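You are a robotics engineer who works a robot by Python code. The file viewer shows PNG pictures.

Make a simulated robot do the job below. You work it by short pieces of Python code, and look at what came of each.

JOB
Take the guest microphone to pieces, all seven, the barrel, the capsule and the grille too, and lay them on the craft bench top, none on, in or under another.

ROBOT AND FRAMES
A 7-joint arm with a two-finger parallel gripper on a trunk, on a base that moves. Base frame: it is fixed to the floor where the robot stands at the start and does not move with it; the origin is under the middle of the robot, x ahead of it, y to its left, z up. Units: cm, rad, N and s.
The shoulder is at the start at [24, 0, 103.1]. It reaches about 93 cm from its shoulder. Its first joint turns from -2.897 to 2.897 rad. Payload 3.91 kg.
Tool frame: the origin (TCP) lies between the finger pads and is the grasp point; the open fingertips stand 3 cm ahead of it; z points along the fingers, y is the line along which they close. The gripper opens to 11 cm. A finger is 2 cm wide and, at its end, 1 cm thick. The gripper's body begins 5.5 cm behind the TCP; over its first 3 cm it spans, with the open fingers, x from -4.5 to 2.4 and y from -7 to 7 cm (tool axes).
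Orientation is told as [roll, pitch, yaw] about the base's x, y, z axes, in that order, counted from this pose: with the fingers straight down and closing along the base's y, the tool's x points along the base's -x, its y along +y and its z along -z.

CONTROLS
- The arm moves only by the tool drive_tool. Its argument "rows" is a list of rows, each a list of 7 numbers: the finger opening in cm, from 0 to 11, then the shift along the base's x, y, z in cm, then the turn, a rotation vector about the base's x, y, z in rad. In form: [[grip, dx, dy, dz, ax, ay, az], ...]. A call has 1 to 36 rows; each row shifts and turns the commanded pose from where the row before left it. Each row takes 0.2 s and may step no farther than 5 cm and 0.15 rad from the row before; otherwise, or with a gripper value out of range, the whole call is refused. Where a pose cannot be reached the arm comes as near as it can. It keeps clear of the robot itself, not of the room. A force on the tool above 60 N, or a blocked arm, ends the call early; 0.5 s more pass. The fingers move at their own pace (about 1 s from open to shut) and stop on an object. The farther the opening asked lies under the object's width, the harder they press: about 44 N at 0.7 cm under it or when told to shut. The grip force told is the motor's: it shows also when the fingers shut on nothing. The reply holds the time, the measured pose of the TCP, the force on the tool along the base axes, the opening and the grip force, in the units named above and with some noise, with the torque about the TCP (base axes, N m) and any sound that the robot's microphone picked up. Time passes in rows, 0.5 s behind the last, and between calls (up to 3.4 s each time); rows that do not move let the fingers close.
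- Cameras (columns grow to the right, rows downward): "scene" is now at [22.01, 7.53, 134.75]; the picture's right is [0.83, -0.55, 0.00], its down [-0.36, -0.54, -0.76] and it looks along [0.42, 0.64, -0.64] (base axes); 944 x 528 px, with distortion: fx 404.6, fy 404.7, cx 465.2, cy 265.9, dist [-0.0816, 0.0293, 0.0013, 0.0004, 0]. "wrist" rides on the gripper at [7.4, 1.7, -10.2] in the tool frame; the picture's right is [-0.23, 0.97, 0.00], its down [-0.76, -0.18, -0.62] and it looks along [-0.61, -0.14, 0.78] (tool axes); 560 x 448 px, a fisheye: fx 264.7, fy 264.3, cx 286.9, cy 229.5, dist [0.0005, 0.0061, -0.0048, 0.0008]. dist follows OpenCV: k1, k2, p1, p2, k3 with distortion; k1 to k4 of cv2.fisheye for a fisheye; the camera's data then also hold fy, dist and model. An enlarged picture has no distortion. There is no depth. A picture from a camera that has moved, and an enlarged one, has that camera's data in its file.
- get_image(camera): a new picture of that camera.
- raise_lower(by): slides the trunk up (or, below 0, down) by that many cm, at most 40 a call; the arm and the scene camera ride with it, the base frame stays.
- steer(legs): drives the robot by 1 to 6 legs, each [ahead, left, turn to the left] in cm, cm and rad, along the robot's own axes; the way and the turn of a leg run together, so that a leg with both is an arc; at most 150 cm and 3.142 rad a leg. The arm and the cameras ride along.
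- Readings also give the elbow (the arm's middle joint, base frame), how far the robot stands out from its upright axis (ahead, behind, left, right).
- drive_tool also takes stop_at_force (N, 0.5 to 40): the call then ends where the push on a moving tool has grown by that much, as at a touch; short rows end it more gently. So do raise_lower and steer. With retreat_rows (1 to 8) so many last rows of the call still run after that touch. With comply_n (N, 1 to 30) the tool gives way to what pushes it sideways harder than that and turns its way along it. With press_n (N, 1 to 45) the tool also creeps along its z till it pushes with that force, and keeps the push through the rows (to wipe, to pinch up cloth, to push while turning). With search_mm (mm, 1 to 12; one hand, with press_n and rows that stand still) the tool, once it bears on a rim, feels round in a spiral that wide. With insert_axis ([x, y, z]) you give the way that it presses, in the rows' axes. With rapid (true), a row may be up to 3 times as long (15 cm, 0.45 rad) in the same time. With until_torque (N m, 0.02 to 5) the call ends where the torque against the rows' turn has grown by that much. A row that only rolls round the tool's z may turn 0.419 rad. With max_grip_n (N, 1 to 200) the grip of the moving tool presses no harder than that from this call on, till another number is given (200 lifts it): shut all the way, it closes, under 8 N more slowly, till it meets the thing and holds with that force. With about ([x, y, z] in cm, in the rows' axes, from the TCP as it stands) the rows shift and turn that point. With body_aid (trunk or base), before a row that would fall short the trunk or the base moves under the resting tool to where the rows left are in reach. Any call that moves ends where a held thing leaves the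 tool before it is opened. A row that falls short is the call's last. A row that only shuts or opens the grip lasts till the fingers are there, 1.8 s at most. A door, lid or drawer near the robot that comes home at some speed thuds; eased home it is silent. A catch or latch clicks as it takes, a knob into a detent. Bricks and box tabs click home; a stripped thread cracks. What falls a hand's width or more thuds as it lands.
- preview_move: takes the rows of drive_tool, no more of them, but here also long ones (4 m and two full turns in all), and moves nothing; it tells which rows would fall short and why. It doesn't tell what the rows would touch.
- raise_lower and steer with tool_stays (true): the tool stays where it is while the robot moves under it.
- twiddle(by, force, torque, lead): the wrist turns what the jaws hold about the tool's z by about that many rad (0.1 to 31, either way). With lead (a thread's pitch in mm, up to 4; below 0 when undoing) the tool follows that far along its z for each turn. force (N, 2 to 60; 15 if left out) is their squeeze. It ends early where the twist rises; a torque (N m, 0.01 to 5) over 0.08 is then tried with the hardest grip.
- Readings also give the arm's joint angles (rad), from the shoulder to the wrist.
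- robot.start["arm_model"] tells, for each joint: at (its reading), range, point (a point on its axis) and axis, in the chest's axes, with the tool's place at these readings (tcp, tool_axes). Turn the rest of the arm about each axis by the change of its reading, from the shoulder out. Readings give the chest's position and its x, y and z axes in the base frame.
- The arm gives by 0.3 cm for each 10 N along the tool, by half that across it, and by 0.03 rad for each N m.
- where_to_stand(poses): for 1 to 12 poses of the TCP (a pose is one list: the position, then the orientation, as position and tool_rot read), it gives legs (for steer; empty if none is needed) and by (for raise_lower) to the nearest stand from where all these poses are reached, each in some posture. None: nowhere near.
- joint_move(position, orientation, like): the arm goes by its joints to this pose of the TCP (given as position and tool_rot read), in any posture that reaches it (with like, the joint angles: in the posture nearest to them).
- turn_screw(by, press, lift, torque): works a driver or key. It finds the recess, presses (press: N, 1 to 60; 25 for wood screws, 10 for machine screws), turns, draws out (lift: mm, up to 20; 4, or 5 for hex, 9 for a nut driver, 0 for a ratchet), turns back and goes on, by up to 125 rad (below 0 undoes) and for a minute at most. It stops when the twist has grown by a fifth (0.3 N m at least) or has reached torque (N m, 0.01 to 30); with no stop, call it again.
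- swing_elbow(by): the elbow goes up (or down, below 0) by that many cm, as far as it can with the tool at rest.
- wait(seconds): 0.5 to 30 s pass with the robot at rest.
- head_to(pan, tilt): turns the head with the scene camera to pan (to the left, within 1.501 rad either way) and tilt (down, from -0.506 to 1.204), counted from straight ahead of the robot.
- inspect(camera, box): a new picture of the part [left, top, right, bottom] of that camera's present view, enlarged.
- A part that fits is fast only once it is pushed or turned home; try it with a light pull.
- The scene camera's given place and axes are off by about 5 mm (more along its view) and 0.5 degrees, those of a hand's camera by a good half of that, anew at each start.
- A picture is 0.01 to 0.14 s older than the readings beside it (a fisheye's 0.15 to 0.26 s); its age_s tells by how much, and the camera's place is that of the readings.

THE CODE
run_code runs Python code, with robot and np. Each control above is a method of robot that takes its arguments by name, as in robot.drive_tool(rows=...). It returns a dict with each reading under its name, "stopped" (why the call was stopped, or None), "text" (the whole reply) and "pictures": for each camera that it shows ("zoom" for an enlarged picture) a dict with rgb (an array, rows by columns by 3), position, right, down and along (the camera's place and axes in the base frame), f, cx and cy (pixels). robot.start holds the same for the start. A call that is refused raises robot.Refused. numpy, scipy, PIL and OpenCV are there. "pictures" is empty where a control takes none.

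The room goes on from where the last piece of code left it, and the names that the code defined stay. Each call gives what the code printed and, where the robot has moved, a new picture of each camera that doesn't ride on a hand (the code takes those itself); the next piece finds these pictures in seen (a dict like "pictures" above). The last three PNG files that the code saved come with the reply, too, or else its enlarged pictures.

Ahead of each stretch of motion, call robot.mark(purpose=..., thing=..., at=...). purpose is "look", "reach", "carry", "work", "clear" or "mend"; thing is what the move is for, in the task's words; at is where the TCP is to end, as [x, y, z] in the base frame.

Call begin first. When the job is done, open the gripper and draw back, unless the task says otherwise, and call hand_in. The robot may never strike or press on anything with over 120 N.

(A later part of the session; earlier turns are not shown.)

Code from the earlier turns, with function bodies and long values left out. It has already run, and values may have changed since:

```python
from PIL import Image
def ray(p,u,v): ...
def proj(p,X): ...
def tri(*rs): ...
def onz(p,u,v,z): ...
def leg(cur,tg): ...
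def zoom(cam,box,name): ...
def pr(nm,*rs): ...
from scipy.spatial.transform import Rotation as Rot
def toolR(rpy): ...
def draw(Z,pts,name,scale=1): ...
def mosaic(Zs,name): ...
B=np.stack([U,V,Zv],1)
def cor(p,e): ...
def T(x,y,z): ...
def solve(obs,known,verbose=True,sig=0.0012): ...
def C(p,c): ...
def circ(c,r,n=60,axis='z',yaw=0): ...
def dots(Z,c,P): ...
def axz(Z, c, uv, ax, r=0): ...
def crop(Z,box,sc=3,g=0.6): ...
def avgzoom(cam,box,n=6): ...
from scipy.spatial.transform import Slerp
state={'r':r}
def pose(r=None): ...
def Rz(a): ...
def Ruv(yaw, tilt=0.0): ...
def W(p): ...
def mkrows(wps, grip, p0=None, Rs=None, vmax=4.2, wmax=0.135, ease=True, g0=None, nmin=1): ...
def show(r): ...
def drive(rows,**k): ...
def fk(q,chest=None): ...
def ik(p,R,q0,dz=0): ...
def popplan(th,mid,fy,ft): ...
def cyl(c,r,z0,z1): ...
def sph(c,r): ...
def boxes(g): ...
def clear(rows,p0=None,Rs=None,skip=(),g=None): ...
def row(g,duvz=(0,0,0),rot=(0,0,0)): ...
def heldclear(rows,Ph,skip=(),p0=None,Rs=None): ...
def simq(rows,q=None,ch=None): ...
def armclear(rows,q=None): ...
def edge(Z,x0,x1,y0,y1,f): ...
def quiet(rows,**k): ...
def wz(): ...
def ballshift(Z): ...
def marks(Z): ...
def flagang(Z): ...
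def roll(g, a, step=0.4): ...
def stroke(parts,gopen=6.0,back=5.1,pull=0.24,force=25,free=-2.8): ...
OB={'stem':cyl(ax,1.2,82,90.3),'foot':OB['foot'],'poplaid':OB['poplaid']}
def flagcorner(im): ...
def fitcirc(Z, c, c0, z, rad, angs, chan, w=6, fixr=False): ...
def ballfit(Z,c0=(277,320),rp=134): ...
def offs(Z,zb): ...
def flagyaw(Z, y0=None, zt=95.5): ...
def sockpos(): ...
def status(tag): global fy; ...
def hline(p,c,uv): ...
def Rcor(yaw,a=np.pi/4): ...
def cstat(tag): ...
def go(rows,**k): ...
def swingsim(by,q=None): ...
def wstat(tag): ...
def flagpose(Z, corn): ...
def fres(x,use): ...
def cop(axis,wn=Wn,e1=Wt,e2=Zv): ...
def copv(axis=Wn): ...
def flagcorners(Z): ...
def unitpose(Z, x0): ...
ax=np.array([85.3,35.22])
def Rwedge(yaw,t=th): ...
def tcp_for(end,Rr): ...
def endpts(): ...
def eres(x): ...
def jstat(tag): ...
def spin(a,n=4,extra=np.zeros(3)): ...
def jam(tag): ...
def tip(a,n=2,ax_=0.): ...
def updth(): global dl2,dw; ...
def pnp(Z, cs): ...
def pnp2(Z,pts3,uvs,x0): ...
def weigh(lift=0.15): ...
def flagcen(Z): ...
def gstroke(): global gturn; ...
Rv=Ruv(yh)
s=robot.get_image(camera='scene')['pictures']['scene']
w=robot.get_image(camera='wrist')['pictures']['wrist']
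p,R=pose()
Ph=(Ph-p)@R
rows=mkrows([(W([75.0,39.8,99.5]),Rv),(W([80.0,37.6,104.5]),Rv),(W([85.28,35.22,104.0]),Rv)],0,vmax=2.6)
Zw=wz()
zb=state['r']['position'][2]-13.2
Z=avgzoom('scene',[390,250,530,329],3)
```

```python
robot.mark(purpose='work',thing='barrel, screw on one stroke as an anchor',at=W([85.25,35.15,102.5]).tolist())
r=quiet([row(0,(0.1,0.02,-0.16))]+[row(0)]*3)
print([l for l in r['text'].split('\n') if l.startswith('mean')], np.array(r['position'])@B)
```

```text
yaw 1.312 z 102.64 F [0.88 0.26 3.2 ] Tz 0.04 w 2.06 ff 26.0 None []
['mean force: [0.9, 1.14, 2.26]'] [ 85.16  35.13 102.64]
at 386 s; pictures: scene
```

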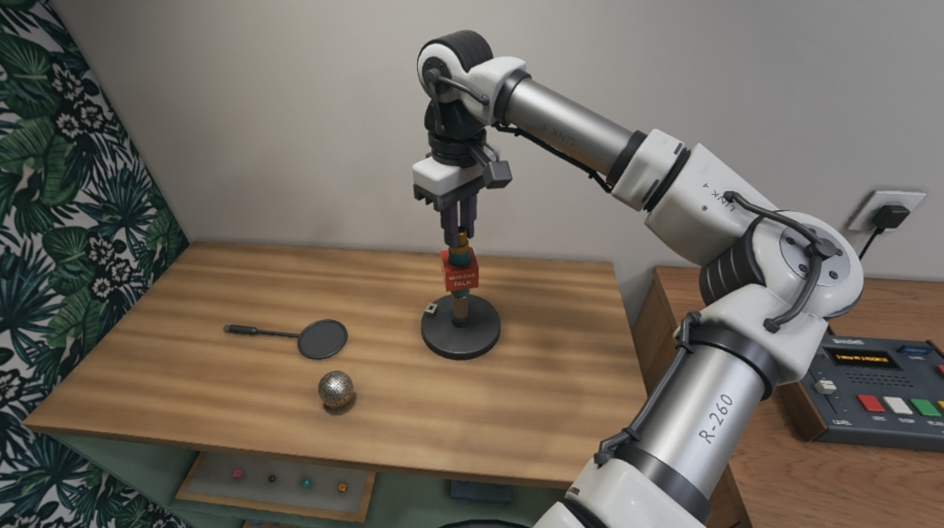

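```python
r=quiet([row(0,(0,0,-0.06))]+roll(0,-5.0)+[row(0)]*3,until_torque=0.3)
print([l for l in r['text'].split('\n') if l.startswith('mean')], np.array(r['position'])@B, r['joint angles'])
Z=avgzoom('scene',[390,220,530,299],3);Image.fromarray(Z['rgb']).save('z.png')
```

```text
yaw 2.59 z 102.46 F [ 1.67  0.79 -0.5 ] Tz 0.02 w 2.06 ff 26.2 None []
['mean force: [1.99, 2.34, 0.31]'] [ 85.41  35.11 102.46] [0.836, 1.967, -1.361, 1.792, -1.138, 1.669, 1.995]
at 389 s; pictures: scene, z.png
```

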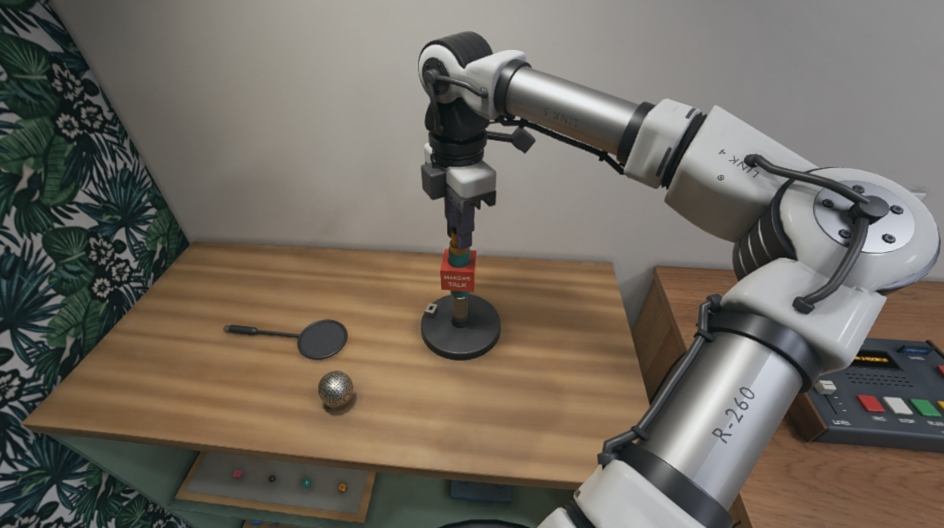

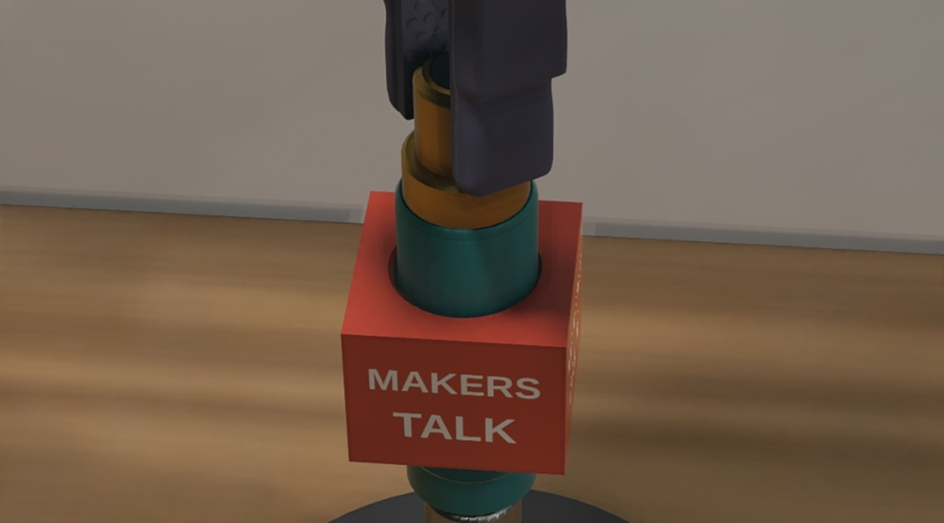

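```python
robot.mark(purpose='work',thing='capsule, pull out of the barrel',at=W([85.4,35.15,105]).tolist())
r=drive([row(0,(0.08,0.04,0.15))]+[row(0,(0,0,0.12))]*6+[row(0)]*3,stop_at_force=14)
Z=avgzoom('scene',[380,220,560,360],3);Image.fromarray(Z['rgb']).save('z.png')
```

```text
t 391.4 uvz [ 85.38  35.17 103.28] rot [-0.004, -0.001, 2.594] F [-0.33  0.48 -0.6 ] T [ 0.   -0.02 -0.02] w 2.06 ff 26.2 
  q [0.833, 1.976, -1.353, 1.778, -1.127, 1.681, 1.984] elbow [ 64.1    6.69 118.14] stopped None
  > mean force: [0.05, -0.16, 0.01]
  > joints allow a turn about the tool's z of: [1.047, -5.061]
  > heard: pop
  > stops so far: 1
at 391 s; pictures: scene, z.png
```

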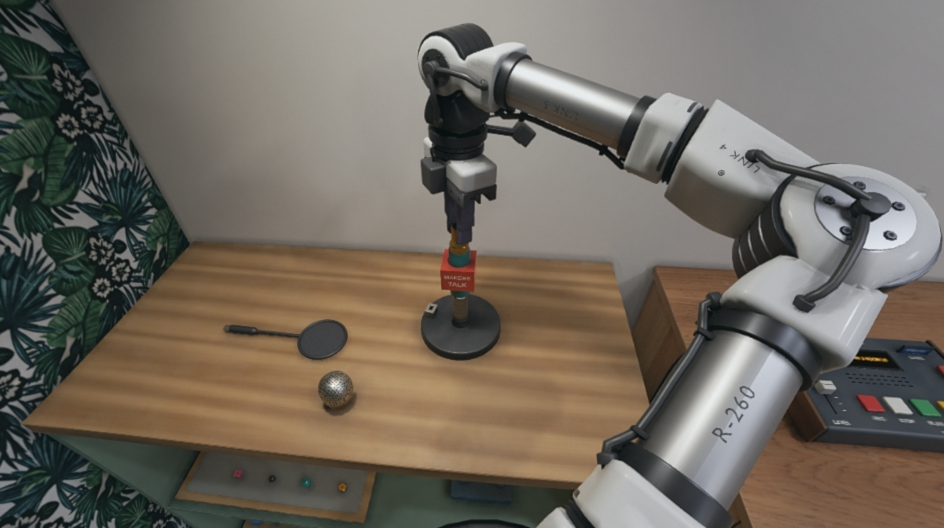

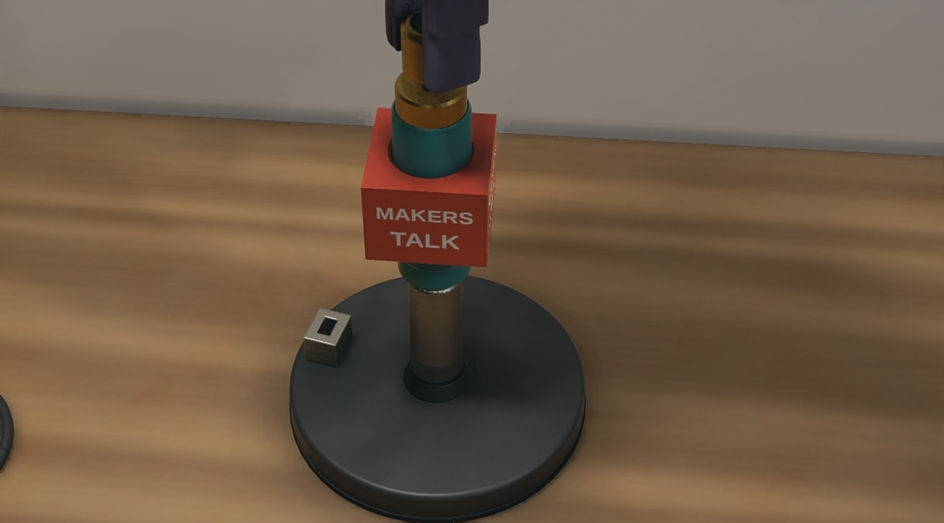

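```python
robot.mark(purpose='carry',thing='capsule',at=W([85.38,35.17,106.6]).tolist())
r=drive([row(0,(0,0,z)) for z in (0.4,0.8,1.0,0.8,0.3)],stop_at_force=8)
Z=avgzoom('scene',[410,200,510,270],4);Image.fromarray(crop(Z,[0,0,Z['rgb'].shape[1],Z['rgb'].shape[0]],1,0.7)).save('z.png')
Zw=wz();Image.fromarray(crop(Zw,[0,0,560,560],1,0.7)).save('w.png')
```

```text
t 393.2 uvz [ 85.36  35.1  106.54] rot [-0.002, -0.001, 2.594] F [0.7  0.34 0.1 ] T [-0.01  0.02 -0.01] w 2.06 ff 26.5 
  q [0.826, 2.016, -1.314, 1.723, -1.086, 1.73, 1.963] elbow [ 63.49   7.36 119.72] stopped None
  > joints allow a turn about the tool's z of: [1.047, -5.061]
  > stops so far: 1
at 393 s; pictures: scene, z.png, w.png
```

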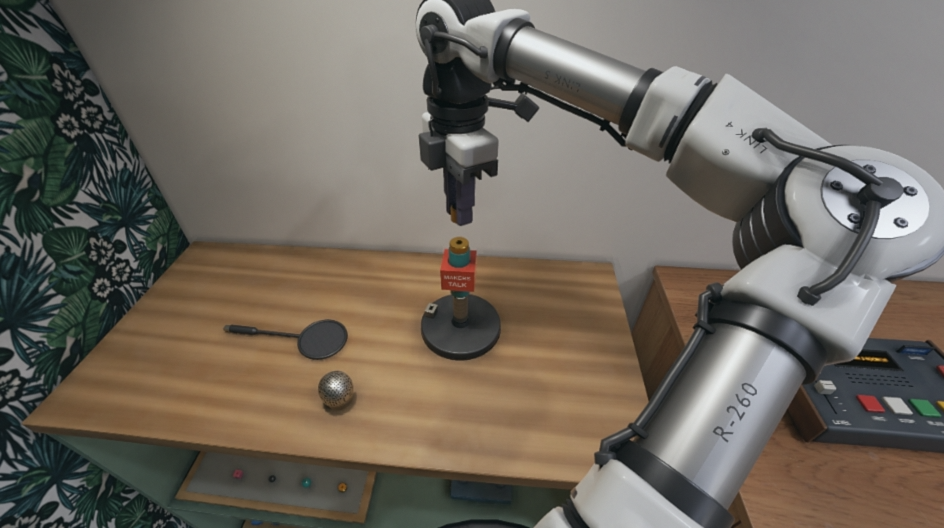

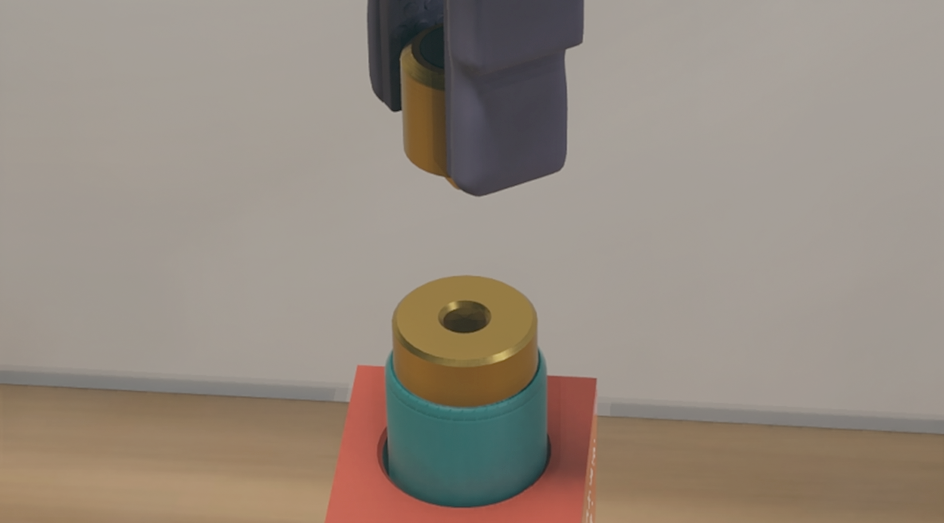

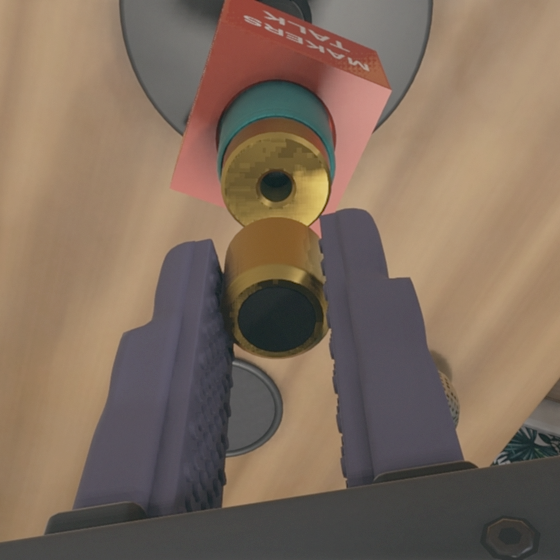

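```python
p,R=pose();pu=p@B
print('pin tip',axz(Z,'s',(458,189),[pu[0]-0.3,pu[1]],0.35),'body bottom',axz(Z,'s',(440,176),[pu[0]-0.3,pu[1]],1.05),'ring top',axz(Z,'s',(465,318),[85.0,35.22],0), 'hole w',np.linalg.norm(onz(C(Z,'s'),444,318,99.4)-onz(C(Z,'s'),486,318,99.4)))
OB['barrel']=cyl(ax,1.6,89.4,99.4);OB['flag']=cyl(ax,3.5,91.9,95.9)
Pc=np.vstack([np.c_[r_*np.cos(np.arange(12)*np.pi/6),r_*np.sin(np.arange(12)*np.pi/6),np.full(12,z_)] for r_,z_ in[(1.05,1.1),(1.05,3.2),(0.4,4.2)]])
for (u,v,ph) in [(70,40,0.8),(70,38,1.57),(70,25,1.57),(93,50,0.3),(92,20,0.0),(92,20,-0.4),(68,64,1.0),(68,64,1.4),(92,52,1.0)]:
    Rf=Ruv(np.pi+ph,-1.0);Rm=Rot.from_matrix([R,Rf]);Rmid=Slerp([0,1],Rm)(0.6).as_matrix()
    mid=0.35*pu+0.65*np.array([u,v,0]);mid[2]=101
    rows=mkrows([(W(mid),Rmid),(W([u,v,83.2]),Rf)],0)
    print('---',u,v,ph,len(rows));clear(rows,g=2.1);armclear(rows)
```

```text
pin tip (102.49, 0.17) body bottom (103.24, 0.5) ring top (99.23, -0.03) hole w 0.8069108117342747
--- 70 40 0.8 17
{'bench': (0.7, 'f1', 16), 'foot': (5.8, 'f1', 15), 'grillelaid': (6.0, 'f2', 16), 'barrel': (3.6, 'f1', 5), 'flag': (4.9, 'f1', 10)}
arm axis {'bench': (12.4, 16)} end q [ 0.98  2.16 -2.35  2.56  2.22  0.49  2.63] elbow [ 58.7    3.82 121.47]
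--- 70 38 1.57 22
{'bench': (0.7, 'f1', 21), 'stem': (6.5, 'body', 19), 'foot': (2.2, 'body', 21), 'barrel': (3.3, 'f1', 6), 'flag': (3.9, 'body', 18)}
arm axis {'bench': (-0.9, 21)} end q [ 1.56  0.83 -1.61  2.39 -1.43  1.35 -0.76] elbow [43.16  1.94 79.07]
--- 70 25 1.57 22
{'bench': (0.7, 'f1', 21), 'foot': (7.9, 'f1', 20), 'barrel': (3.9, 'f2', 5), 'flag': (6.2, 'f1', 10)}
arm axis {'bench': (-4.4, 21)} end q [ 1.72  0.67 -1.37  2.23 -1.29  1.77 -0.97] elbow [39.2   5.27 75.61]
--- 93 50 0.3 14
{'bench': (0.7, 'f1', 13), 'stem': (3.1, 'body2', 13), 'foot': (0.4, 'body', 13), 'poplaid': (2.2, 'body', 13), 'block': (0.0, 'body', 13), 'grillelaid': (4.7, 'wrist', 13), 'barrel': (2.2, 'body2', 10), 'flag': (0.7, 'body2', 11)}
arm axis {'bench': (14.4, 13), 'stem': (10.9, 13), 'foot': (13.8, 13), 'block': (14.5, 13), 'grillelaid': (12.6, 13), 'barrel': (7.8, 13), 'flag': (6.2, 13)} end q [ 0.57  1.74 -1.93  2.11 -2.72  1.07  1.74] elbow [ 71.1   11.9  108.26]
--- 92 20 0.0 13
{'bench': (0.7, 'f1', 12), 'stem': (4.5, 'body', 10), 'foot': (1.1, 'body', 12), 'barrel': (1.3, 'body', 8), 'flag': (0.9, 'body', 9)}
arm axis {'bench': (14.4, 12), 'barrel': (15.2, 9), 'flag': (14.2, 10)} end q [ 1.35  1.55 -1.83  2.24 -2.75  0.92  1.37] elbow [ 50.62  -5.89 101.91]
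--- 92 20 -0.4 12
{'bench': (0.7, 'f1', 11), 'stem': (1.8, 'body2', 9), 'foot': (0.4, 'body', 11), 'barrel': (0.0, 'body2', 8), 'flag': (0.0, 'body', 8)}
arm axis {'bench': (14.4, 11), 'stem': (12.1, 11), 'foot': (13.5, 11), 'barrel': (9.9, 9), 'flag': (8.7, 10)} end q [ 1.07  1.8  -1.97  2.23 -2.69  1.3   1.94] elbow [ 59.12  -1.06 110.16]
--- 68 64 1.0 18
{'bench': (0.7, 'f1', 17), 'poplaid': (6.4, 'f1u', 17), 'grillelaid': (0.0, 'body', 16), 'barrel': (4.0, 'f1', 2), 'flag': (7.1, 'f1', 3)}
arm axis {'bench': (14.4, 17), 'grillelaid': (13.3, 17), 'barrel': (14.0, 17), 'flag': (12.6, 17)} end q [ 0.4   1.58 -1.9   2.48 -2.86  1.07  1.5 ] elbow [ 73.81  17.61 102.66]
--- 68 64 1.4 21
{'bench': (0.7, 'f1', 20), 'poplaid': (3.0, 'body', 20), 'grillelaid': (0.0, 'body2', 19), 'barrel': (3.9, 'f1', 2), 'flag': (7.0, 'f1', 4)}
arm axis {'bench': (14.4, 20), 'grillelaid': (10.6, 20), 'barrel': (14.8, 20), 'flag': (13.0, 20)} end q [ 0.58  1.49 -1.84  2.39 -2.5   0.6   0.83] elbow [71.15 11.69 99.72]
--- 92 52 1.0 18
{'bench': (0.7, 'f1', 17), 'stem': (0.0, 'wrist', 16), 'foot': (1.9, 'body2', 17), 'poplaid': (4.7, 'body', 17), 'block': (1.0, 'body2', 17), 'barrel': (0.0, 'body2', 12), 'flag': (0.0, 'body', 13)}
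arm axis {'bench': (14.4, 17), 'stem': (4.8, 17), 'foot': (12.4, 17), 'block': (11.4, 17), 'barrel': (1.8, 17), 'flag': (0.3, 17)} end q [ 0.8   1.47 -1.75  1.98 -2.11  0.49  0.45] elbow [66.8   5.31 99.21]
at 393 s; pictures: none, as the robot has not moved
```

```python
Pc=np.vstack([np.c_[r_*np.cos(np.arange(12)*np.pi/6),r_*np.sin(np.arange(12)*np.pi/6),np.full(12,z_)] for r_,z_ in[(1.05,1.1),(1.05,3.2),(0.4,4.05)]])
for (u,v,ph,m) in [(92,64,0.2,[88,55,103]),(92,66,0.0,[88,56,103]),(93,62,-0.2,[88,55,103]),(92,60,-0.4,[88,53,103]),(94,15,0.1,[90,19,103]),(90,16,0.1,[88,19,103])]:
    Rf=Ruv(np.pi+ph,-1.03);Rm=Rot.from_matrix([R,Rf]);Rmid=Slerp([0,1],Rm)(0.45).as_matrix()
    rows=mkrows([(W(m),Rmid),(W([u,v,83.2]),Rf)],0)
    print('---',u,v,ph,len(rows));clear(rows,g=2.1);armclear(rows);print(simq(rows)[::3])
```

```text
--- 92 64 0.2 14
{'bench': (0.8, 'f2', 13), 'poplaid': (2.4, 'body', 13), 'grillelaid': (4.9, 'wrist', 13), 'barrel': (4.0, 'f1', 1), 'flag': (7.3, 'f1', 1)}
arm axis {'bench': (13.8, 13), 'poplaid': (13.5, 13), 'grillelaid': (12.2, 13), 'barrel': (10.9, 13), 'flag': (12.2, 13)} end q [ 0.06  1.87 -2.08  1.86 -2.53  1.21  2.02] elbow [ 74.32  29.4  112.38]
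[[ 0.8   2.02 -1.32  1.73 -1.1   1.72  1.97]
 [ 0.52  2.09 -1.41  1.75 -1.31  1.6   1.97]
 [ 0.32  2.1  -1.56  1.77 -1.59  1.48  1.9 ]
 [ 0.18  2.03 -1.79  1.83 -1.99  1.31  1.91]
 [ 0.07  1.89 -2.05  1.86 -2.47  1.22  2.01]]
--- 92 66 0.0 13
{'bench': (0.8, 'f2', 12), 'poplaid': (2.0, 'body', 12), 'barrel': (4.0, 'f1', 1), 'flag': (7.4, 'f1', 2)}
arm axis {'bench': (13.8, 12), 'poplaid': (14.4, 12), 'grillelaid': (15.0, 12), 'barrel': (14.2, 12), 'flag': (15.3, 12)} end q [-0.11  1.88 -2.13  1.72 -2.36  1.35  2.11] elbow [ 73.6   35.1  112.72]
[[ 0.79  2.03 -1.32  1.73 -1.1   1.72  1.97]
 [ 0.48  2.1  -1.44  1.72 -1.3   1.62  2.01]
 [ 0.22  2.11 -1.63  1.7  -1.59  1.53  1.97]
 [ 0.02  2.02 -1.91  1.74 -2.01  1.39  2.02]
 [-0.11  1.88 -2.13  1.72 -2.36  1.35  2.11]]
--- 93 62 -0.2 13
{'bench': (0.8, 'f2', 12), 'poplaid': (1.9, 'body', 12), 'barrel': (4.0, 'f1', 1), 'flag': (7.4, 'f1', 2)}
arm axis {'bench': (13.8, 12), 'poplaid': (14.0, 12), 'grillelaid': (15.2, 12), 'barrel': (14.2, 12), 'flag': (15.3, 12)} end q [-0.11  1.9  -2.16  1.7  -2.26  1.45  2.2 ] elbow [ 73.49  34.97 113.2 ]
[[ 0.79  2.03 -1.32  1.73 -1.1   1.72  1.98]
 [ 0.48  2.11 -1.45  1.71 -1.28  1.65  2.04]
 [ 0.21  2.13 -1.65  1.68 -1.55  1.59  2.03]
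 [ 0.01  2.04 -1.93  1.72 -1.94  1.49  2.1 ]
 [-0.11  1.9  -2.16  1.7  -2.26  1.45  2.2 ]]
--- 92 60 -0.4 12
{'bench': (0.8, 'f2', 11), 'poplaid': (1.8, 'body', 11), 'grillelaid': (7.6, 'body2', 11), 'barrel': (4.0, 'f1', 1), 'flag': (7.3, 'f1', 1)}
arm axis {'bench': (13.8, 11), 'poplaid': (14.0, 11), 'grillelaid': (15.9, 11), 'barrel': (15.0, 11)} end q [-0.15  1.9  -2.17  1.66 -2.13  1.57  2.29] elbow [ 73.23  36.31 113.14]
[[ 0.79  2.03 -1.33  1.72 -1.1   1.72  1.98]
 [ 0.45  2.12 -1.49  1.7  -1.3   1.66  2.07]
 [ 0.17  2.13 -1.73  1.67 -1.59  1.62  2.1 ]
 [-0.07  1.98 -2.05  1.68 -1.99  1.57  2.23]]
--- 94 15 0.1 13
{'bench': (0.8, 'f2', 12), 'wall': (7.2, 'f1', 12), 'foot': (6.7, 'body', 12), 'barrel': (4.1, 'f2', 1), 'flag': (7.4, 'f2', 2)}
arm axis {'bench': (13.8, 12)} end q [ 1.47  1.39 -1.74  2.12 -2.58  0.73  0.94] elbow [46.25 -6.39 96.47]
[[ 0.86  2.01 -1.31  1.74 -1.11  1.73  1.92]
 [ 1.1   1.94 -1.26  1.87 -1.39  1.61  1.53]
 [ 1.27  1.81 -1.3   2.02 -1.72  1.37  1.25]
 [ 1.39  1.6  -1.53  2.15 -2.19  1.01  1.07]
 [ 1.47  1.39 -1.74  2.12 -2.58  0.73  0.94]]
--- 90 16 0.1 13
{'bench': (0.8, 'f2', 12), 'foot': (6.2, 'body', 12), 'barrel': (4.1, 'f2', 1), 'flag': (6.9, 'body', 8)}
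arm axis {'bench': (13.8, 12)} end q [ 1.56  1.38 -1.77  2.25 -2.63  0.77  0.97] elbow [43.14 -6.77 95.98]
[[ 0.86  2.01 -1.3   1.74 -1.11  1.73  1.92]
 [ 1.13  1.93 -1.24  1.91 -1.38  1.62  1.55]
 [ 1.32  1.8  -1.27  2.1  -1.71  1.38  1.28]
 [ 1.46  1.59 -1.52  2.26 -2.21  1.05  1.11]
 [ 1.56  1.38 -1.77  2.25 -2.63  0.77  0.97]]
at 393 s; pictures: none, as the robot has not moved
```

```python
Rf=Ruv(np.pi-0.3,-1.03);Rmid=Slerp([0,1],Rot.from_matrix([R,Rf]))(0.45).as_matrix()
rows=mkrows([(W([89,55,103]),Rmid),(W([95,64,83.3]),Rf)],0,vmax=3.6,wmax=0.11)
clear(rows,g=2.1);armclear(rows);heldclear(rows,Pc)
pv=robot.preview_move(rows=rows);print(pv['text'][:300])
```

```text
{'bench': (0.9, 'f2', 13), 'wall': (5.9, 'f2', 13), 'poplaid': (2.6, 'body', 13), 'barrel': (4.0, 'f1', 1), 'flag': (7.4, 'f1', 2)}
arm axis {'bench': (13.9, 13), 'poplaid': (13.5, 13), 'barrel': (15.1, 13)} end q [-0.2   1.86 -2.17  1.52 -2.18  1.47  2.16] elbow [ 73.13  38.1  111.78]
held {'bench': (0.8, 13), 'barrel': (3.0, 1), 'flag': (6.5, 1)}
every row is in reach
at 393 s; pictures: scene
```

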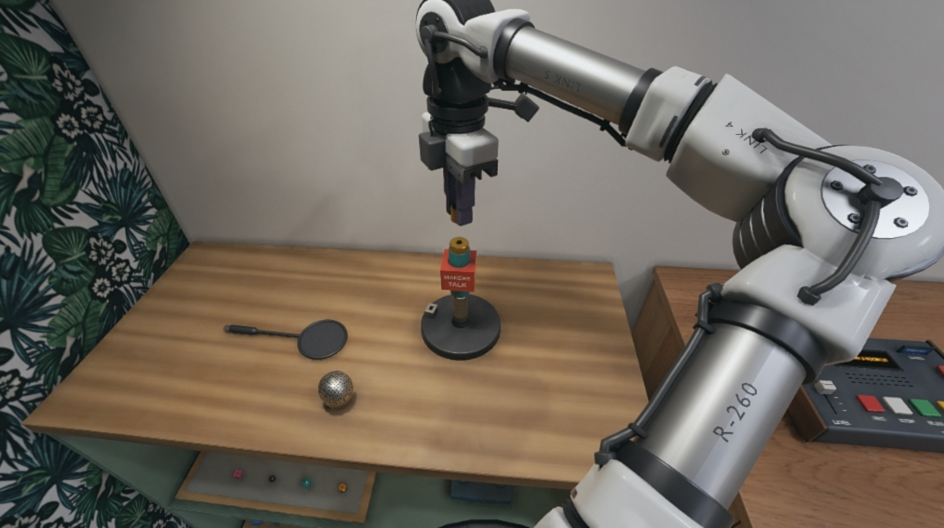

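```python
Zflag_w=robot.get_image(camera='wrist')['pictures']['wrist'];Zflag_z=Zw
Zflag_s=avgzoom('scene',[410,225,510,305],4)
robot.mark(purpose='carry',thing='capsule',at=W([95,64,82.6]).tolist())
r=drive(rows)
if r['stopped'] is None:
    r=drive([row(0,(0,0,-0.2))]*6,stop_at_force=2)
w=robot.get_image(camera='wrist')['pictures']['wrist'];Image.fromarray(w['rgb']).save('w.png')
```

```text
t 396.4 uvz [95.01 64.03 83.24] rot [-0.006, 1.029, -3.031] F [ 0.21 -0.75 -0.1 ] T [-0.03 -0.01  0.  ] w 2.06 ff 26.4 
  q [-0.161, 1.803, -2.089, 1.51, -2.246, 1.531, 2.122] elbow [ 73.72  37.07 109.75] stopped None
  > joints allow a turn about the tool's z of: [1.222, -5.236]
  > stops so far: 1
t 397.9 uvz [95.04 64.18 82.8 ] rot [-0.005, 1.026, -3.033] F [-1.42 -0.24 -0.1 ] T [-0.   -0.01  0.  ] w 2.06 ff 26.3 
  q [-0.162, 1.792, -2.093, 1.506, -2.251, 1.529, 2.128] elbow [ 73.85  37.2  109.58] stopped stopped in row 5: the force on the tool changed by as much as was asked; the commanded pose now lies on the row's line, as far along as the tool got
  > joints allow a turn about the tool's z of: [1.222, -5.236]
  > stops so far: 1
  > stopped in row 5: the force on the tool changed by as much as was asked; the commanded pose now lies on the row's line, as far along as the tool got
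at 398 s; pictures: scene, w.png
```

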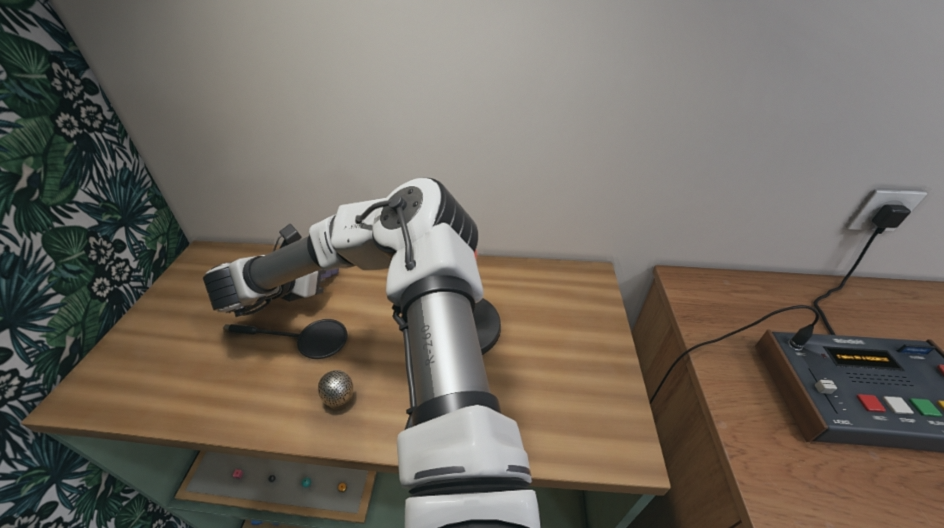

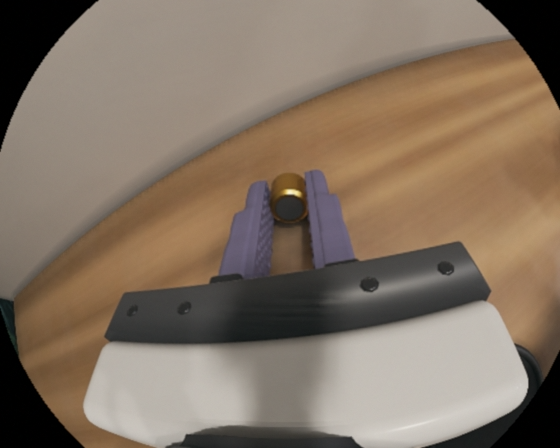

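```python
robot.mark(purpose='clear',thing='capsule',at=W([95,64.1,82.8]).tolist())
r=drive([row(2.6)]*5)
Zw=wz();Image.fromarray(crop(Zw,[0,0,560,560],1,0.7)).save('w.png')
Image.fromarray(crop(Zflag_s,[0,0,Zflag_s['rgb'].shape[1],Zflag_s['rgb'].shape[0]],1,0.7)).save('z.png')
```

```text
t 399.6 uvz [95.05 64.18 82.8 ] rot [-0.005, 1.026, -3.033] F [-0.28  0.35  0.3 ] T [0.02 0.   0.02] w 2.55 ff 0.2 
  q [-0.162, 1.792, -2.093, 1.506, -2.251, 1.529, 2.128] elbow [ 73.85  37.2  109.58] stopped None
  > mean force: [-0.17, 0.09, 0.14]
  > joints allow a turn about the tool's z of: [1.222, -5.236]
  > stops so far: 1
at 400 s; pictures: scene, w.png, z.png
```

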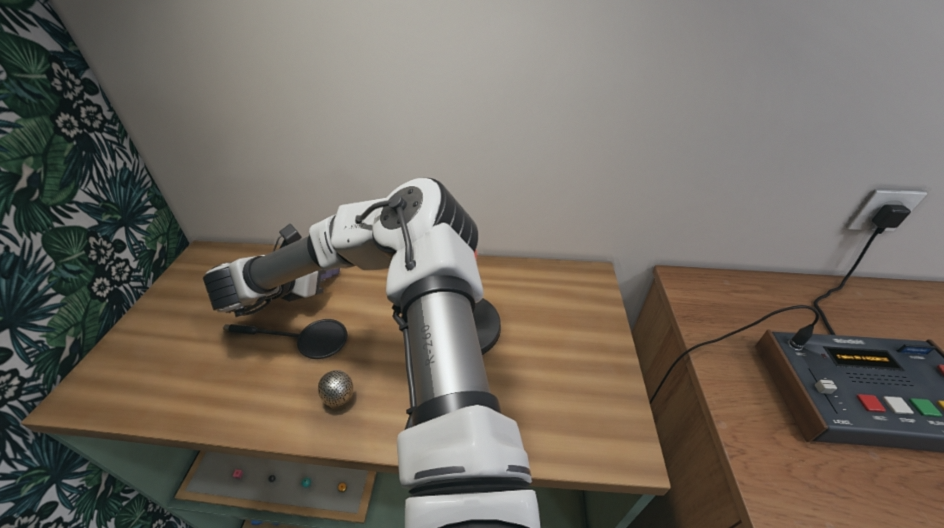

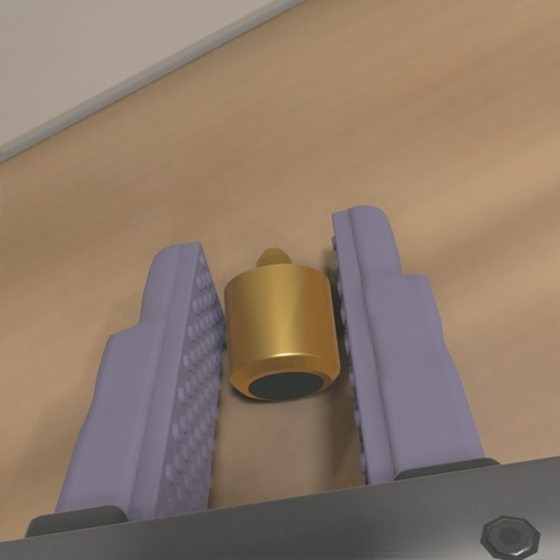

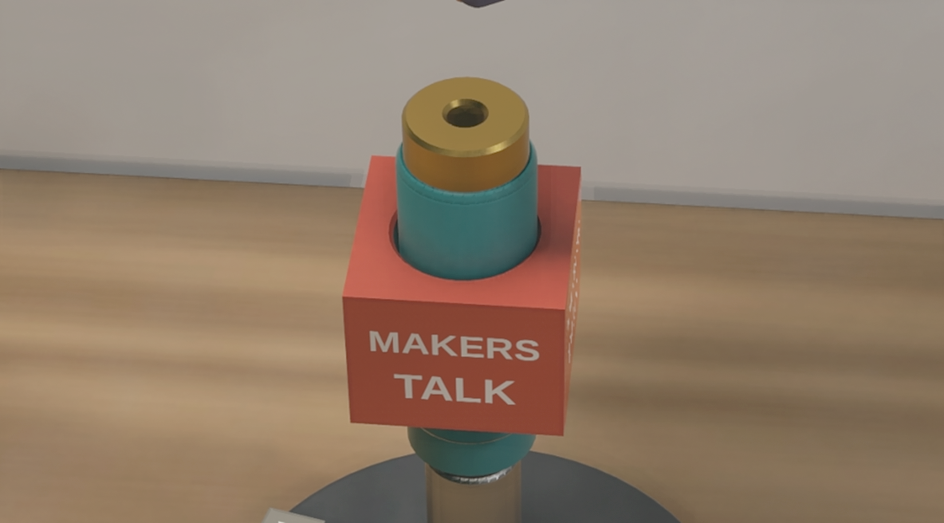

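```python
for zt in (95.7,95.9):
    P=np.array([onz(C(Zflag_s,'s'),*q,zt)@B for q in [(343,296.5),(564,309.5),(581,167),(371,156)]])
    print(P,P.mean(0),[ (round(np.linalg.norm(P[i]-P[i-1]),2),round((np.arctan2(*(P[i]-P[i-1])[1::-1])+np.pi/4)%(np.pi/2)-np.pi/4,3)) for i in range(4)])
P=np.array([onz(C(Zflag_z,'w'),*q,95.9)@B for q in [(173,187),(223,10),(386,85)]]);print(P,[np.arctan2(*(P[i]-P[i-1])[1::-1]) for i in (1,2)])
print('ring',onz(C(Zflag_z,'w'),276,185,99.4)@B)
p,R=pose()
OB['capsule']=sph([96.2,63.8,81],1.5)
Rg=Ruv(-0.03-np.pi)
sl=Slerp([0,1],Rot.from_matrix([R,Rg]))
rows=mkrows([(W([94,64.4,86.5]),R),(W([89,54,100.5]),sl(0.55).as_matrix()),(W([85.3,35.22,103.6]),Rg)],lambda s:2.6+4.4*min(1,s*2.5))
clear(rows,g=7);armclear(rows);print(len(rows))
```

```text
[[82.65 37.72 95.7 ]
 [82.74 32.77 95.7 ]
 [87.71 32.84 95.7 ]
 [87.6  37.84 95.7 ]] [85.17 35.29 95.7 ] [(np.float64(4.96), np.float64(0.023)), (np.float64(4.95), np.float64(0.018)), (np.float64(4.98), np.float64(0.015)), (np.float64(5.0), np.float64(0.021))]
[[82.43 37.68 95.9 ]
 [82.52 32.75 95.9 ]
 [87.47 32.82 95.9 ]
 [87.36 37.79 95.9 ]] [84.95 35.26 95.9 ] [(np.float64(4.93), np.float64(0.023)), (np.float64(4.93), np.float64(0.018)), (np.float64(4.95), np.float64(0.015)), (np.float64(4.97), np.float64(0.021))]
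[[87.61 37.93 95.9 ]
 [87.82 32.75 95.9 ]
 [83.   32.87 95.9 ]] [np.float64(-1.5301283889828425), np.float64(3.115195530905933)]
ring [85.3  35.28 99.4 ]
{'bench': (0.8, 'f1', 0), 'wall': (5.3, 'f2', 0), 'poplaid': (2.5, 'body', 0), 'barrel': (0.8, 'f1', 9), 'flag': (4.2, 'f1', 9), 'capsule': (2.0, 'f1', 0)}
arm axis {'bench': (14.5, 0), 'poplaid': (14.1, 0), 'barrel': (13.7, 0), 'flag': (14.8, 0)} end q [ 0.82  1.94 -1.32  1.78 -1.16  1.73  1.06] elbow [ 64.32   6.46 116.87]
12
at 400 s; pictures: none, as the robot has not moved
```

```python
Rg=Ruv(0.02+np.pi/2)
sl=Slerp([0,1],Rot.from_matrix([R,Rg]))
OB['flag']=np.array([W([85.25+a,35.26+b,z]) for a in np.linspace(-2.5,2.5,8) for b in np.linspace(-2.5,2.5,8) for z in(91.9,93.9,95.9)])
rows=mkrows([(W([94.4,64.3,86.0]),R),(W([89,54,99.5]),sl(0.6).as_matrix()),(W([85.5,39,100.6]),Rg),(W([85.27,35.25,96.3]),Rg)],lambda s:2.6+4.6*min(1,s*2.2),vmax=3.8)
clear(rows);armclear(rows);print(len(rows));print(simq(rows)[::2])
print(robot.preview_move(rows=rows)['text'][:200])
```

```text
{'bench': (0.8, 'f2', 0), 'wall': (5.8, 'f2', 0), 'stem': (4.0, 'f2', 15), 'poplaid': (2.6, 'body', 0), 'barrel': (2.0, 'f2u', 15), 'flag': (1.0, 'f1', 14), 'capsule': (0.2, 'f1', 0)}
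arm axis {'bench': (14.5, 0), 'poplaid': (14.1, 0), 'barrel': (13.6, 0), 'flag': (14.7, 0)} end q [ 0.82  1.75 -1.35  1.87 -1.33  1.72  2.64] elbow [ 65.84   5.21 110.39]
16
[[-0.16  1.81 -2.08  1.52 -2.24  1.54  2.12]
 [-0.12  1.87 -1.96  1.52 -2.1   1.6   2.12]
 [-0.03  1.92 -1.81  1.52 -1.9   1.69  2.19]
 [ 0.09  1.95 -1.67  1.56 -1.72  1.75  2.31]
 [ 0.23  1.94 -1.54  1.61 -1.56  1.79  2.45]
 [ 0.44  1.9  -1.42  1.71 -1.42  1.78  2.59]
 [ 0.67  1.84 -1.32  1.78 -1.29  1.77  2.67]
 [ 0.8   1.77 -1.34  1.86 -1.31  1.73  2.65]]
every row is in reach
at 400 s; pictures: scene
```

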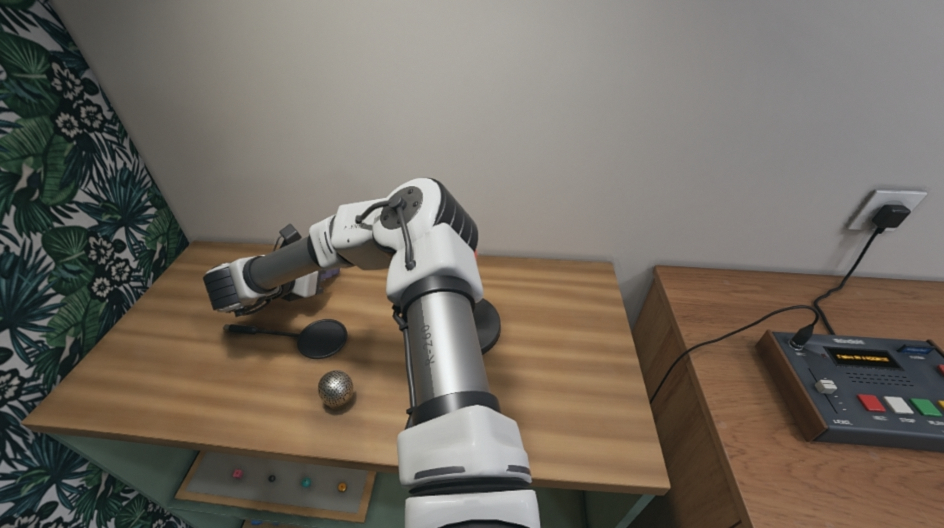

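```python
robot.mark(purpose='reach',thing='flag',at=W([85.27,35.25,96.3]).tolist())
for rw in rows: rw[0]=max(rw[0],4.0)
r=drive([row(4.0)]+rows)
w=robot.get_image(camera='wrist')['pictures']['wrist'];Image.fromarray(w['rgb']).save('w.png')
Z=zoom('scene',[270,230,530,376],'z.png')
```

```text
t 403.6 uvz [85.12 35.24 96.2 ] rot [-0.002, 0.003, 2.02] F [-0.43  0.52 -0.4 ] T [ 0.01  0.03 -0.05] w 7.19 ff 0.0 
  q [0.826, 1.803, -1.389, 1.878, -1.297, 1.67, 2.628] elbow [ 65.43   4.97 112.35] stopped None
  > joints allow a turn about the tool's z of: [0.524, -5.585]
  > stops so far: 1
at 404 s; pictures: scene, w.png, z.png
```

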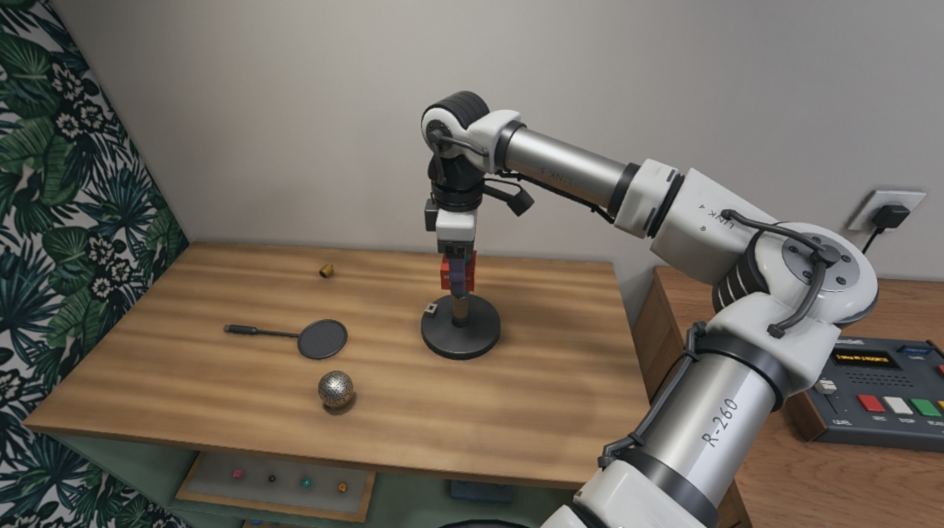

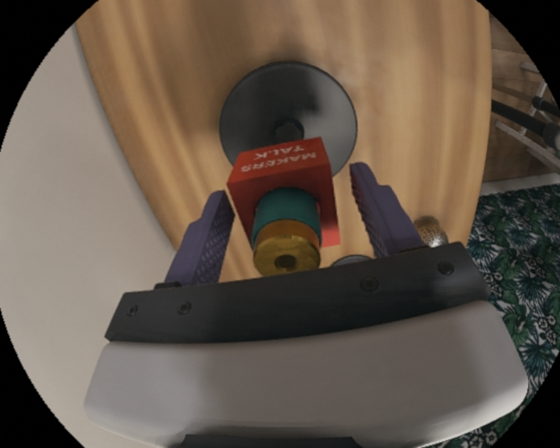

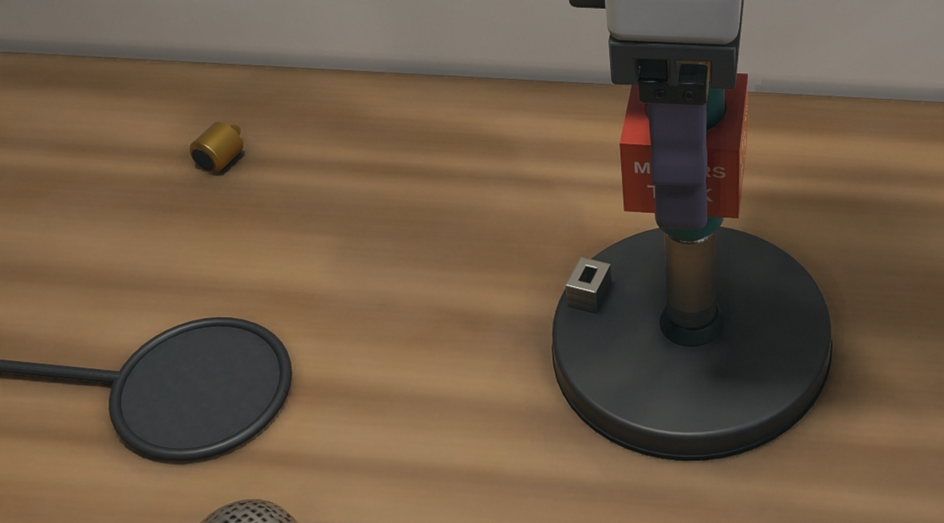

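```python
r=quiet([row(5.6,(0.13,0.02,0)),row(0),row(0)],max_grip_n=12)
if 4.6<r['gripper_width']<5.3 and r['finger_force']>5:
    robot.mark(purpose='carry',thing='flag',at=W([70,38,84.3]).tolist())
    r=drive([row(0,(0,0,z)) for z in (0.4,0.8,1.2)],stop_at_force=6)
Z=zoom('scene',[380,200,560,330],'z.png')
```

```text
yaw 2.02 z 96.11 F [0.09 0.94 0.5 ] Tz 0.01 w 4.96 ff 10.2 None []
t 407.3 uvz [85.24 35.26 98.57] rot [-0.002, 0.003, 2.02] F [-0.54  0.02 -0.7 ] T [-0.01  0.    0.  ] w 4.96 ff 10.1 
  q [0.819, 1.836, -1.356, 1.845, -1.26, 1.7, 2.616] elbow [ 65.34   5.5  113.53] stopped None
  > joints allow a turn about the tool's z of: [0.524, -5.585]
  > stops so far: 1
at 407 s; pictures: scene, z.png
```

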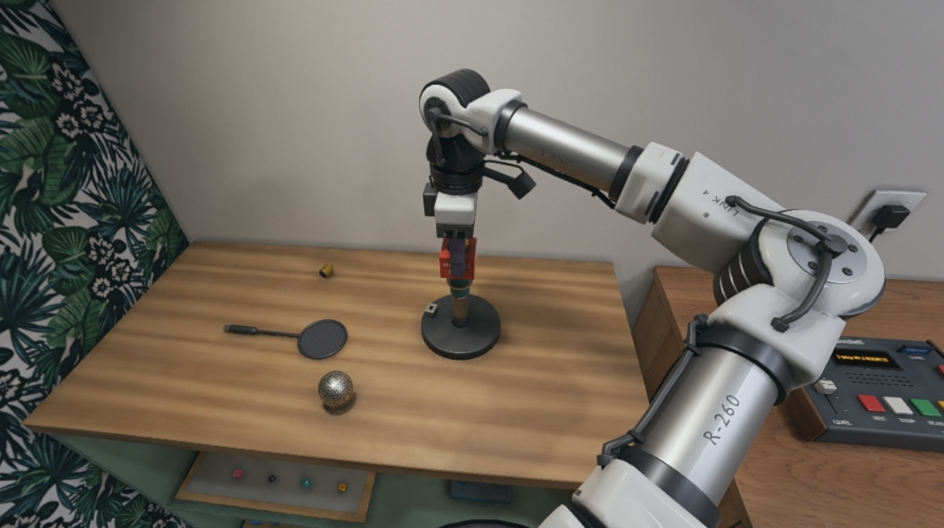

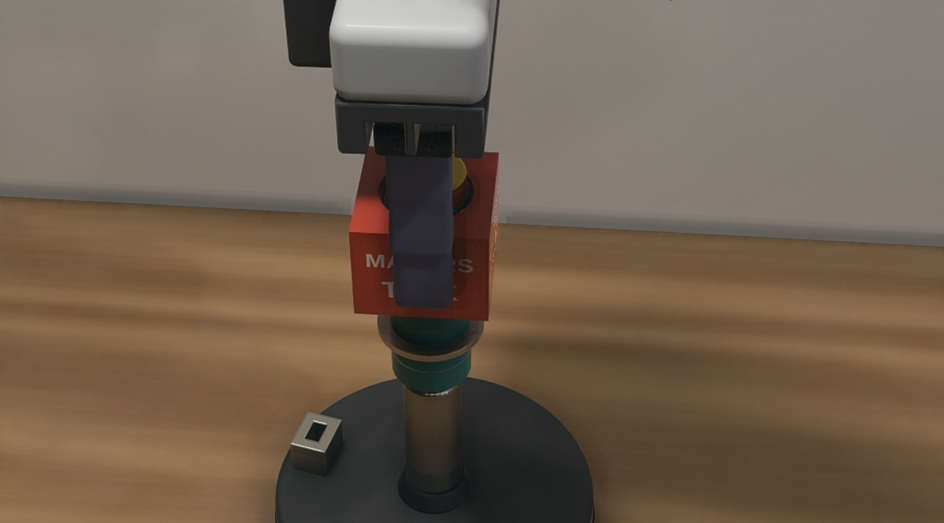

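```python
p,R=pose();OB.pop('flag')
Pf=np.array([[a,b,z] for a in np.linspace(-2.5,2.5,6) for b in np.linspace(-2.5,2.5,6) for z in(0.2,2.2,4.2) if max(abs(a),abs(b))>2])
Rg2=Ruv(0.1+np.pi/2)
rows=mkrows([(W([85.24,35.26,103.9]),R),(W([85.24,35.26,104.6]),R),(W([77.5,36.5,105.2]),R),(W([70.5,38,94]),Rg2),(W([70,38,85.1]),Rg2)],0,vmax=3.2)
clear(rows,g=5);armclear(rows);heldclear(rows,Pf)
print(np.cumsum(np.array(rows)[:,1:4]@B,0)+p@B)
```

```text
{'bench': (2.1, 'f1', 13), 'stem': (6.0, 'f2', 0), 'foot': (5.1, 'f2u', 13), 'barrel': (0.8, 'f2', 0)}
arm axis {'barrel': (15.3, 13)} end q [ 0.91  1.73 -1.55  2.41 -1.45  1.46  2.96] elbow [ 63.71   2.58 109.16]
held {'bench': (0.9, 13), 'stem': (4.8, 0), 'foot': (5.6, 13), 'barrel': (0.9, 0)}
[[ 85.24  35.26  99.65]
 [ 85.24  35.26 101.87]
 [ 85.24  35.26 104.51]
 [ 83.45  35.53 104.98]
 [ 79.57  36.14 105.17]
 [ 76.79  36.64 105.08]
 [ 74.67  37.1  103.52]
 [ 72.75  37.53 100.7 ]
 [ 71.29  37.86  97.34]
 [ 70.52  38.    94.16]
 [ 70.25  38.    91.29]
 [ 70.07  38.    88.26]
 [ 70.01  38.    86.06]
 [ 70.    38.    85.1 ]]
at 407 s; pictures: none, as the robot has not moved
```

```python
Rg2=Ruv(0.28+np.pi/2)
up=[row(0,(0,0,z)) for z in (1.2,2.0,2.0,1.0)]
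p1=p+np.array([0,0,6.2])
rows=up+mkrows([(W([83.5,35.5,105.5]),R),(W([77.0,36.5,105.0]),Ruv(0.12+np.pi/2)),(W([70.5,38,94]),Rg2),(W([70,38,85.0]),Rg2)],0,p0=p1,Rs=R,vmax=3.4)
heldclear(rows,Pf)
r=drive(rows)
if r['stopped'] is None: r=drive([row(0,(0,0,-0.25))]*5,stop_at_force=2.5)
```

```text
held {'bench': (0.8, 14), 'stem': (4.9, 0), 'foot': (5.3, 13), 'barrel': (0.9, 0)}
t 410.7 uvz [69.96 38.07 84.97] rot [0.001, 0.004, 2.263] F [ 0.37 -0.16  0.  ] T [ 0.01 -0.02  0.02] w 4.96 ff 10.0 
  q [0.908, 1.71, -1.55, 2.409, -1.461, 1.484, 2.796] elbow [ 64.11   2.33 108.4 ] stopped None
  > joints allow a turn about the tool's z of: [0.175, -5.76]
  > stops so far: 1
t 412.2 uvz [70.02 37.98 84.35] rot [-0.001, 0.004, 2.263] F [-0.48  0.65 -0.1 ] T [0.   0.01 0.01] w 4.96 ff 10.6 
  q [0.908, 1.705, -1.569, 2.41, -1.48, 1.475, 2.796] elbow [ 64.41   2.61 108.16] stopped stopped in row 5: the force on the tool changed by as much as was asked; the commanded pose now lies on the row's line, as far along as the tool got
  > joints allow a turn about the tool's z of: [0.175, -5.76]
  > stops so far: 1
  > stopped in row 5: the force on the tool changed by as much as was asked; the commanded pose now lies on the row's line, as far along as the tool got
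at 412 s; pictures: scene
```

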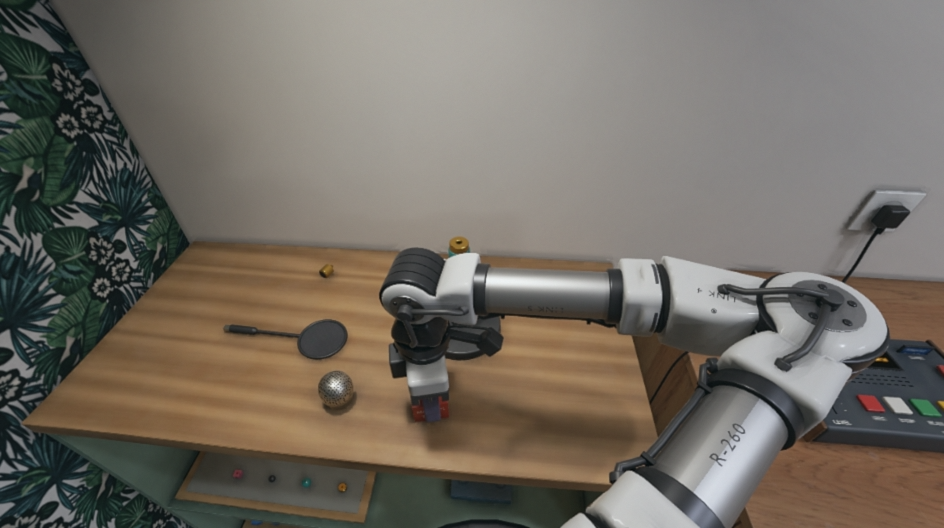

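```python
p,R=pose()
OB['flaglaid']=np.array([W(np.array([70,38,0])+Rz(0.28)@np.array([a,b,z])) for a in np.linspace(-2.5,2.5,8) for b in np.linspace(-2.5,2.5,8) for z in(80,82,84)])
Rb=Ruv(np.pi/2-0.05)
rows=mkrows([(W([70,38,88.5]),R),(W([72.5,37.5,99.5]),Ruv(np.pi/2+0.15)),(W([80,36,104.0]),Rb),(W([85.1,35.25,103.6]),Rb),(W([85.27,35.22,98.3]),Rb)],lambda s:6.4 if s<0.4 else 5.4,vmax=3.6)
clear(rows);armclear(rows)
print(np.cumsum(np.array(rows)[:,1:4]@B,0)+p@B)
```

```text
{'bench': (1.7, 'f2', 0), 'stem': (5.4, 'f1', 11), 'foot': (4.2, 'f2u', 0), 'barrel': (0.9, 'f2', 9), 'flaglaid': (0.7, 'f2', 1)}
arm axis {'barrel': (15.4, 0)} end q [ 0.82  1.85 -1.38  1.84 -1.24  1.67  2.68] elbow [ 65.1    5.66 113.96]
[[ 70.01  37.99  85.4 ]
 [ 70.    38.    87.83]
 [ 70.2   37.97  91.42]
 [ 70.91  37.82  95.13]
 [ 71.97  37.61  98.38]
 [ 73.55  37.28 100.84]
 [ 76.6   36.65 103.03]
 [ 80.03  35.99 104.  ]
 [ 84.15  35.38 103.81]
 [ 85.2   35.23 102.64]
 [ 85.26  35.22  99.8 ]
 [ 85.27  35.22  98.3 ]]
at 412 s; pictures: none, as the robot has not moved
```

```python
robot.mark(purpose='clear',thing='flag',at=W([70,38,88.5]).tolist())
r=go([row(6.4)])
robot.mark(purpose='reach',thing='barrel',at=W([85.27,35.22,98.3]).tolist())
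r=drive(rows)
Zw=wz();Image.fromarray(crop(Zw,[0,0,560,560],1,0.7)).save('w.png')
```

```text
t 415.8 uvz [85.43 35.09 98.31] rot [0.006, -0.005, 1.941] F [0.13 0.05 0.9 ] T [-0.01 -0.02 -0.01] w 5.51 ff 0.0 
  q [0.827, 1.857, -1.379, 1.841, -1.234, 1.67, 2.679] elbow [ 65.18   5.37 114.11] stopped None
  > joints allow a turn about the tool's z of: [0.349, -5.76]
  > stops so far: 1
at 416 s; pictures: scene, w.png
```

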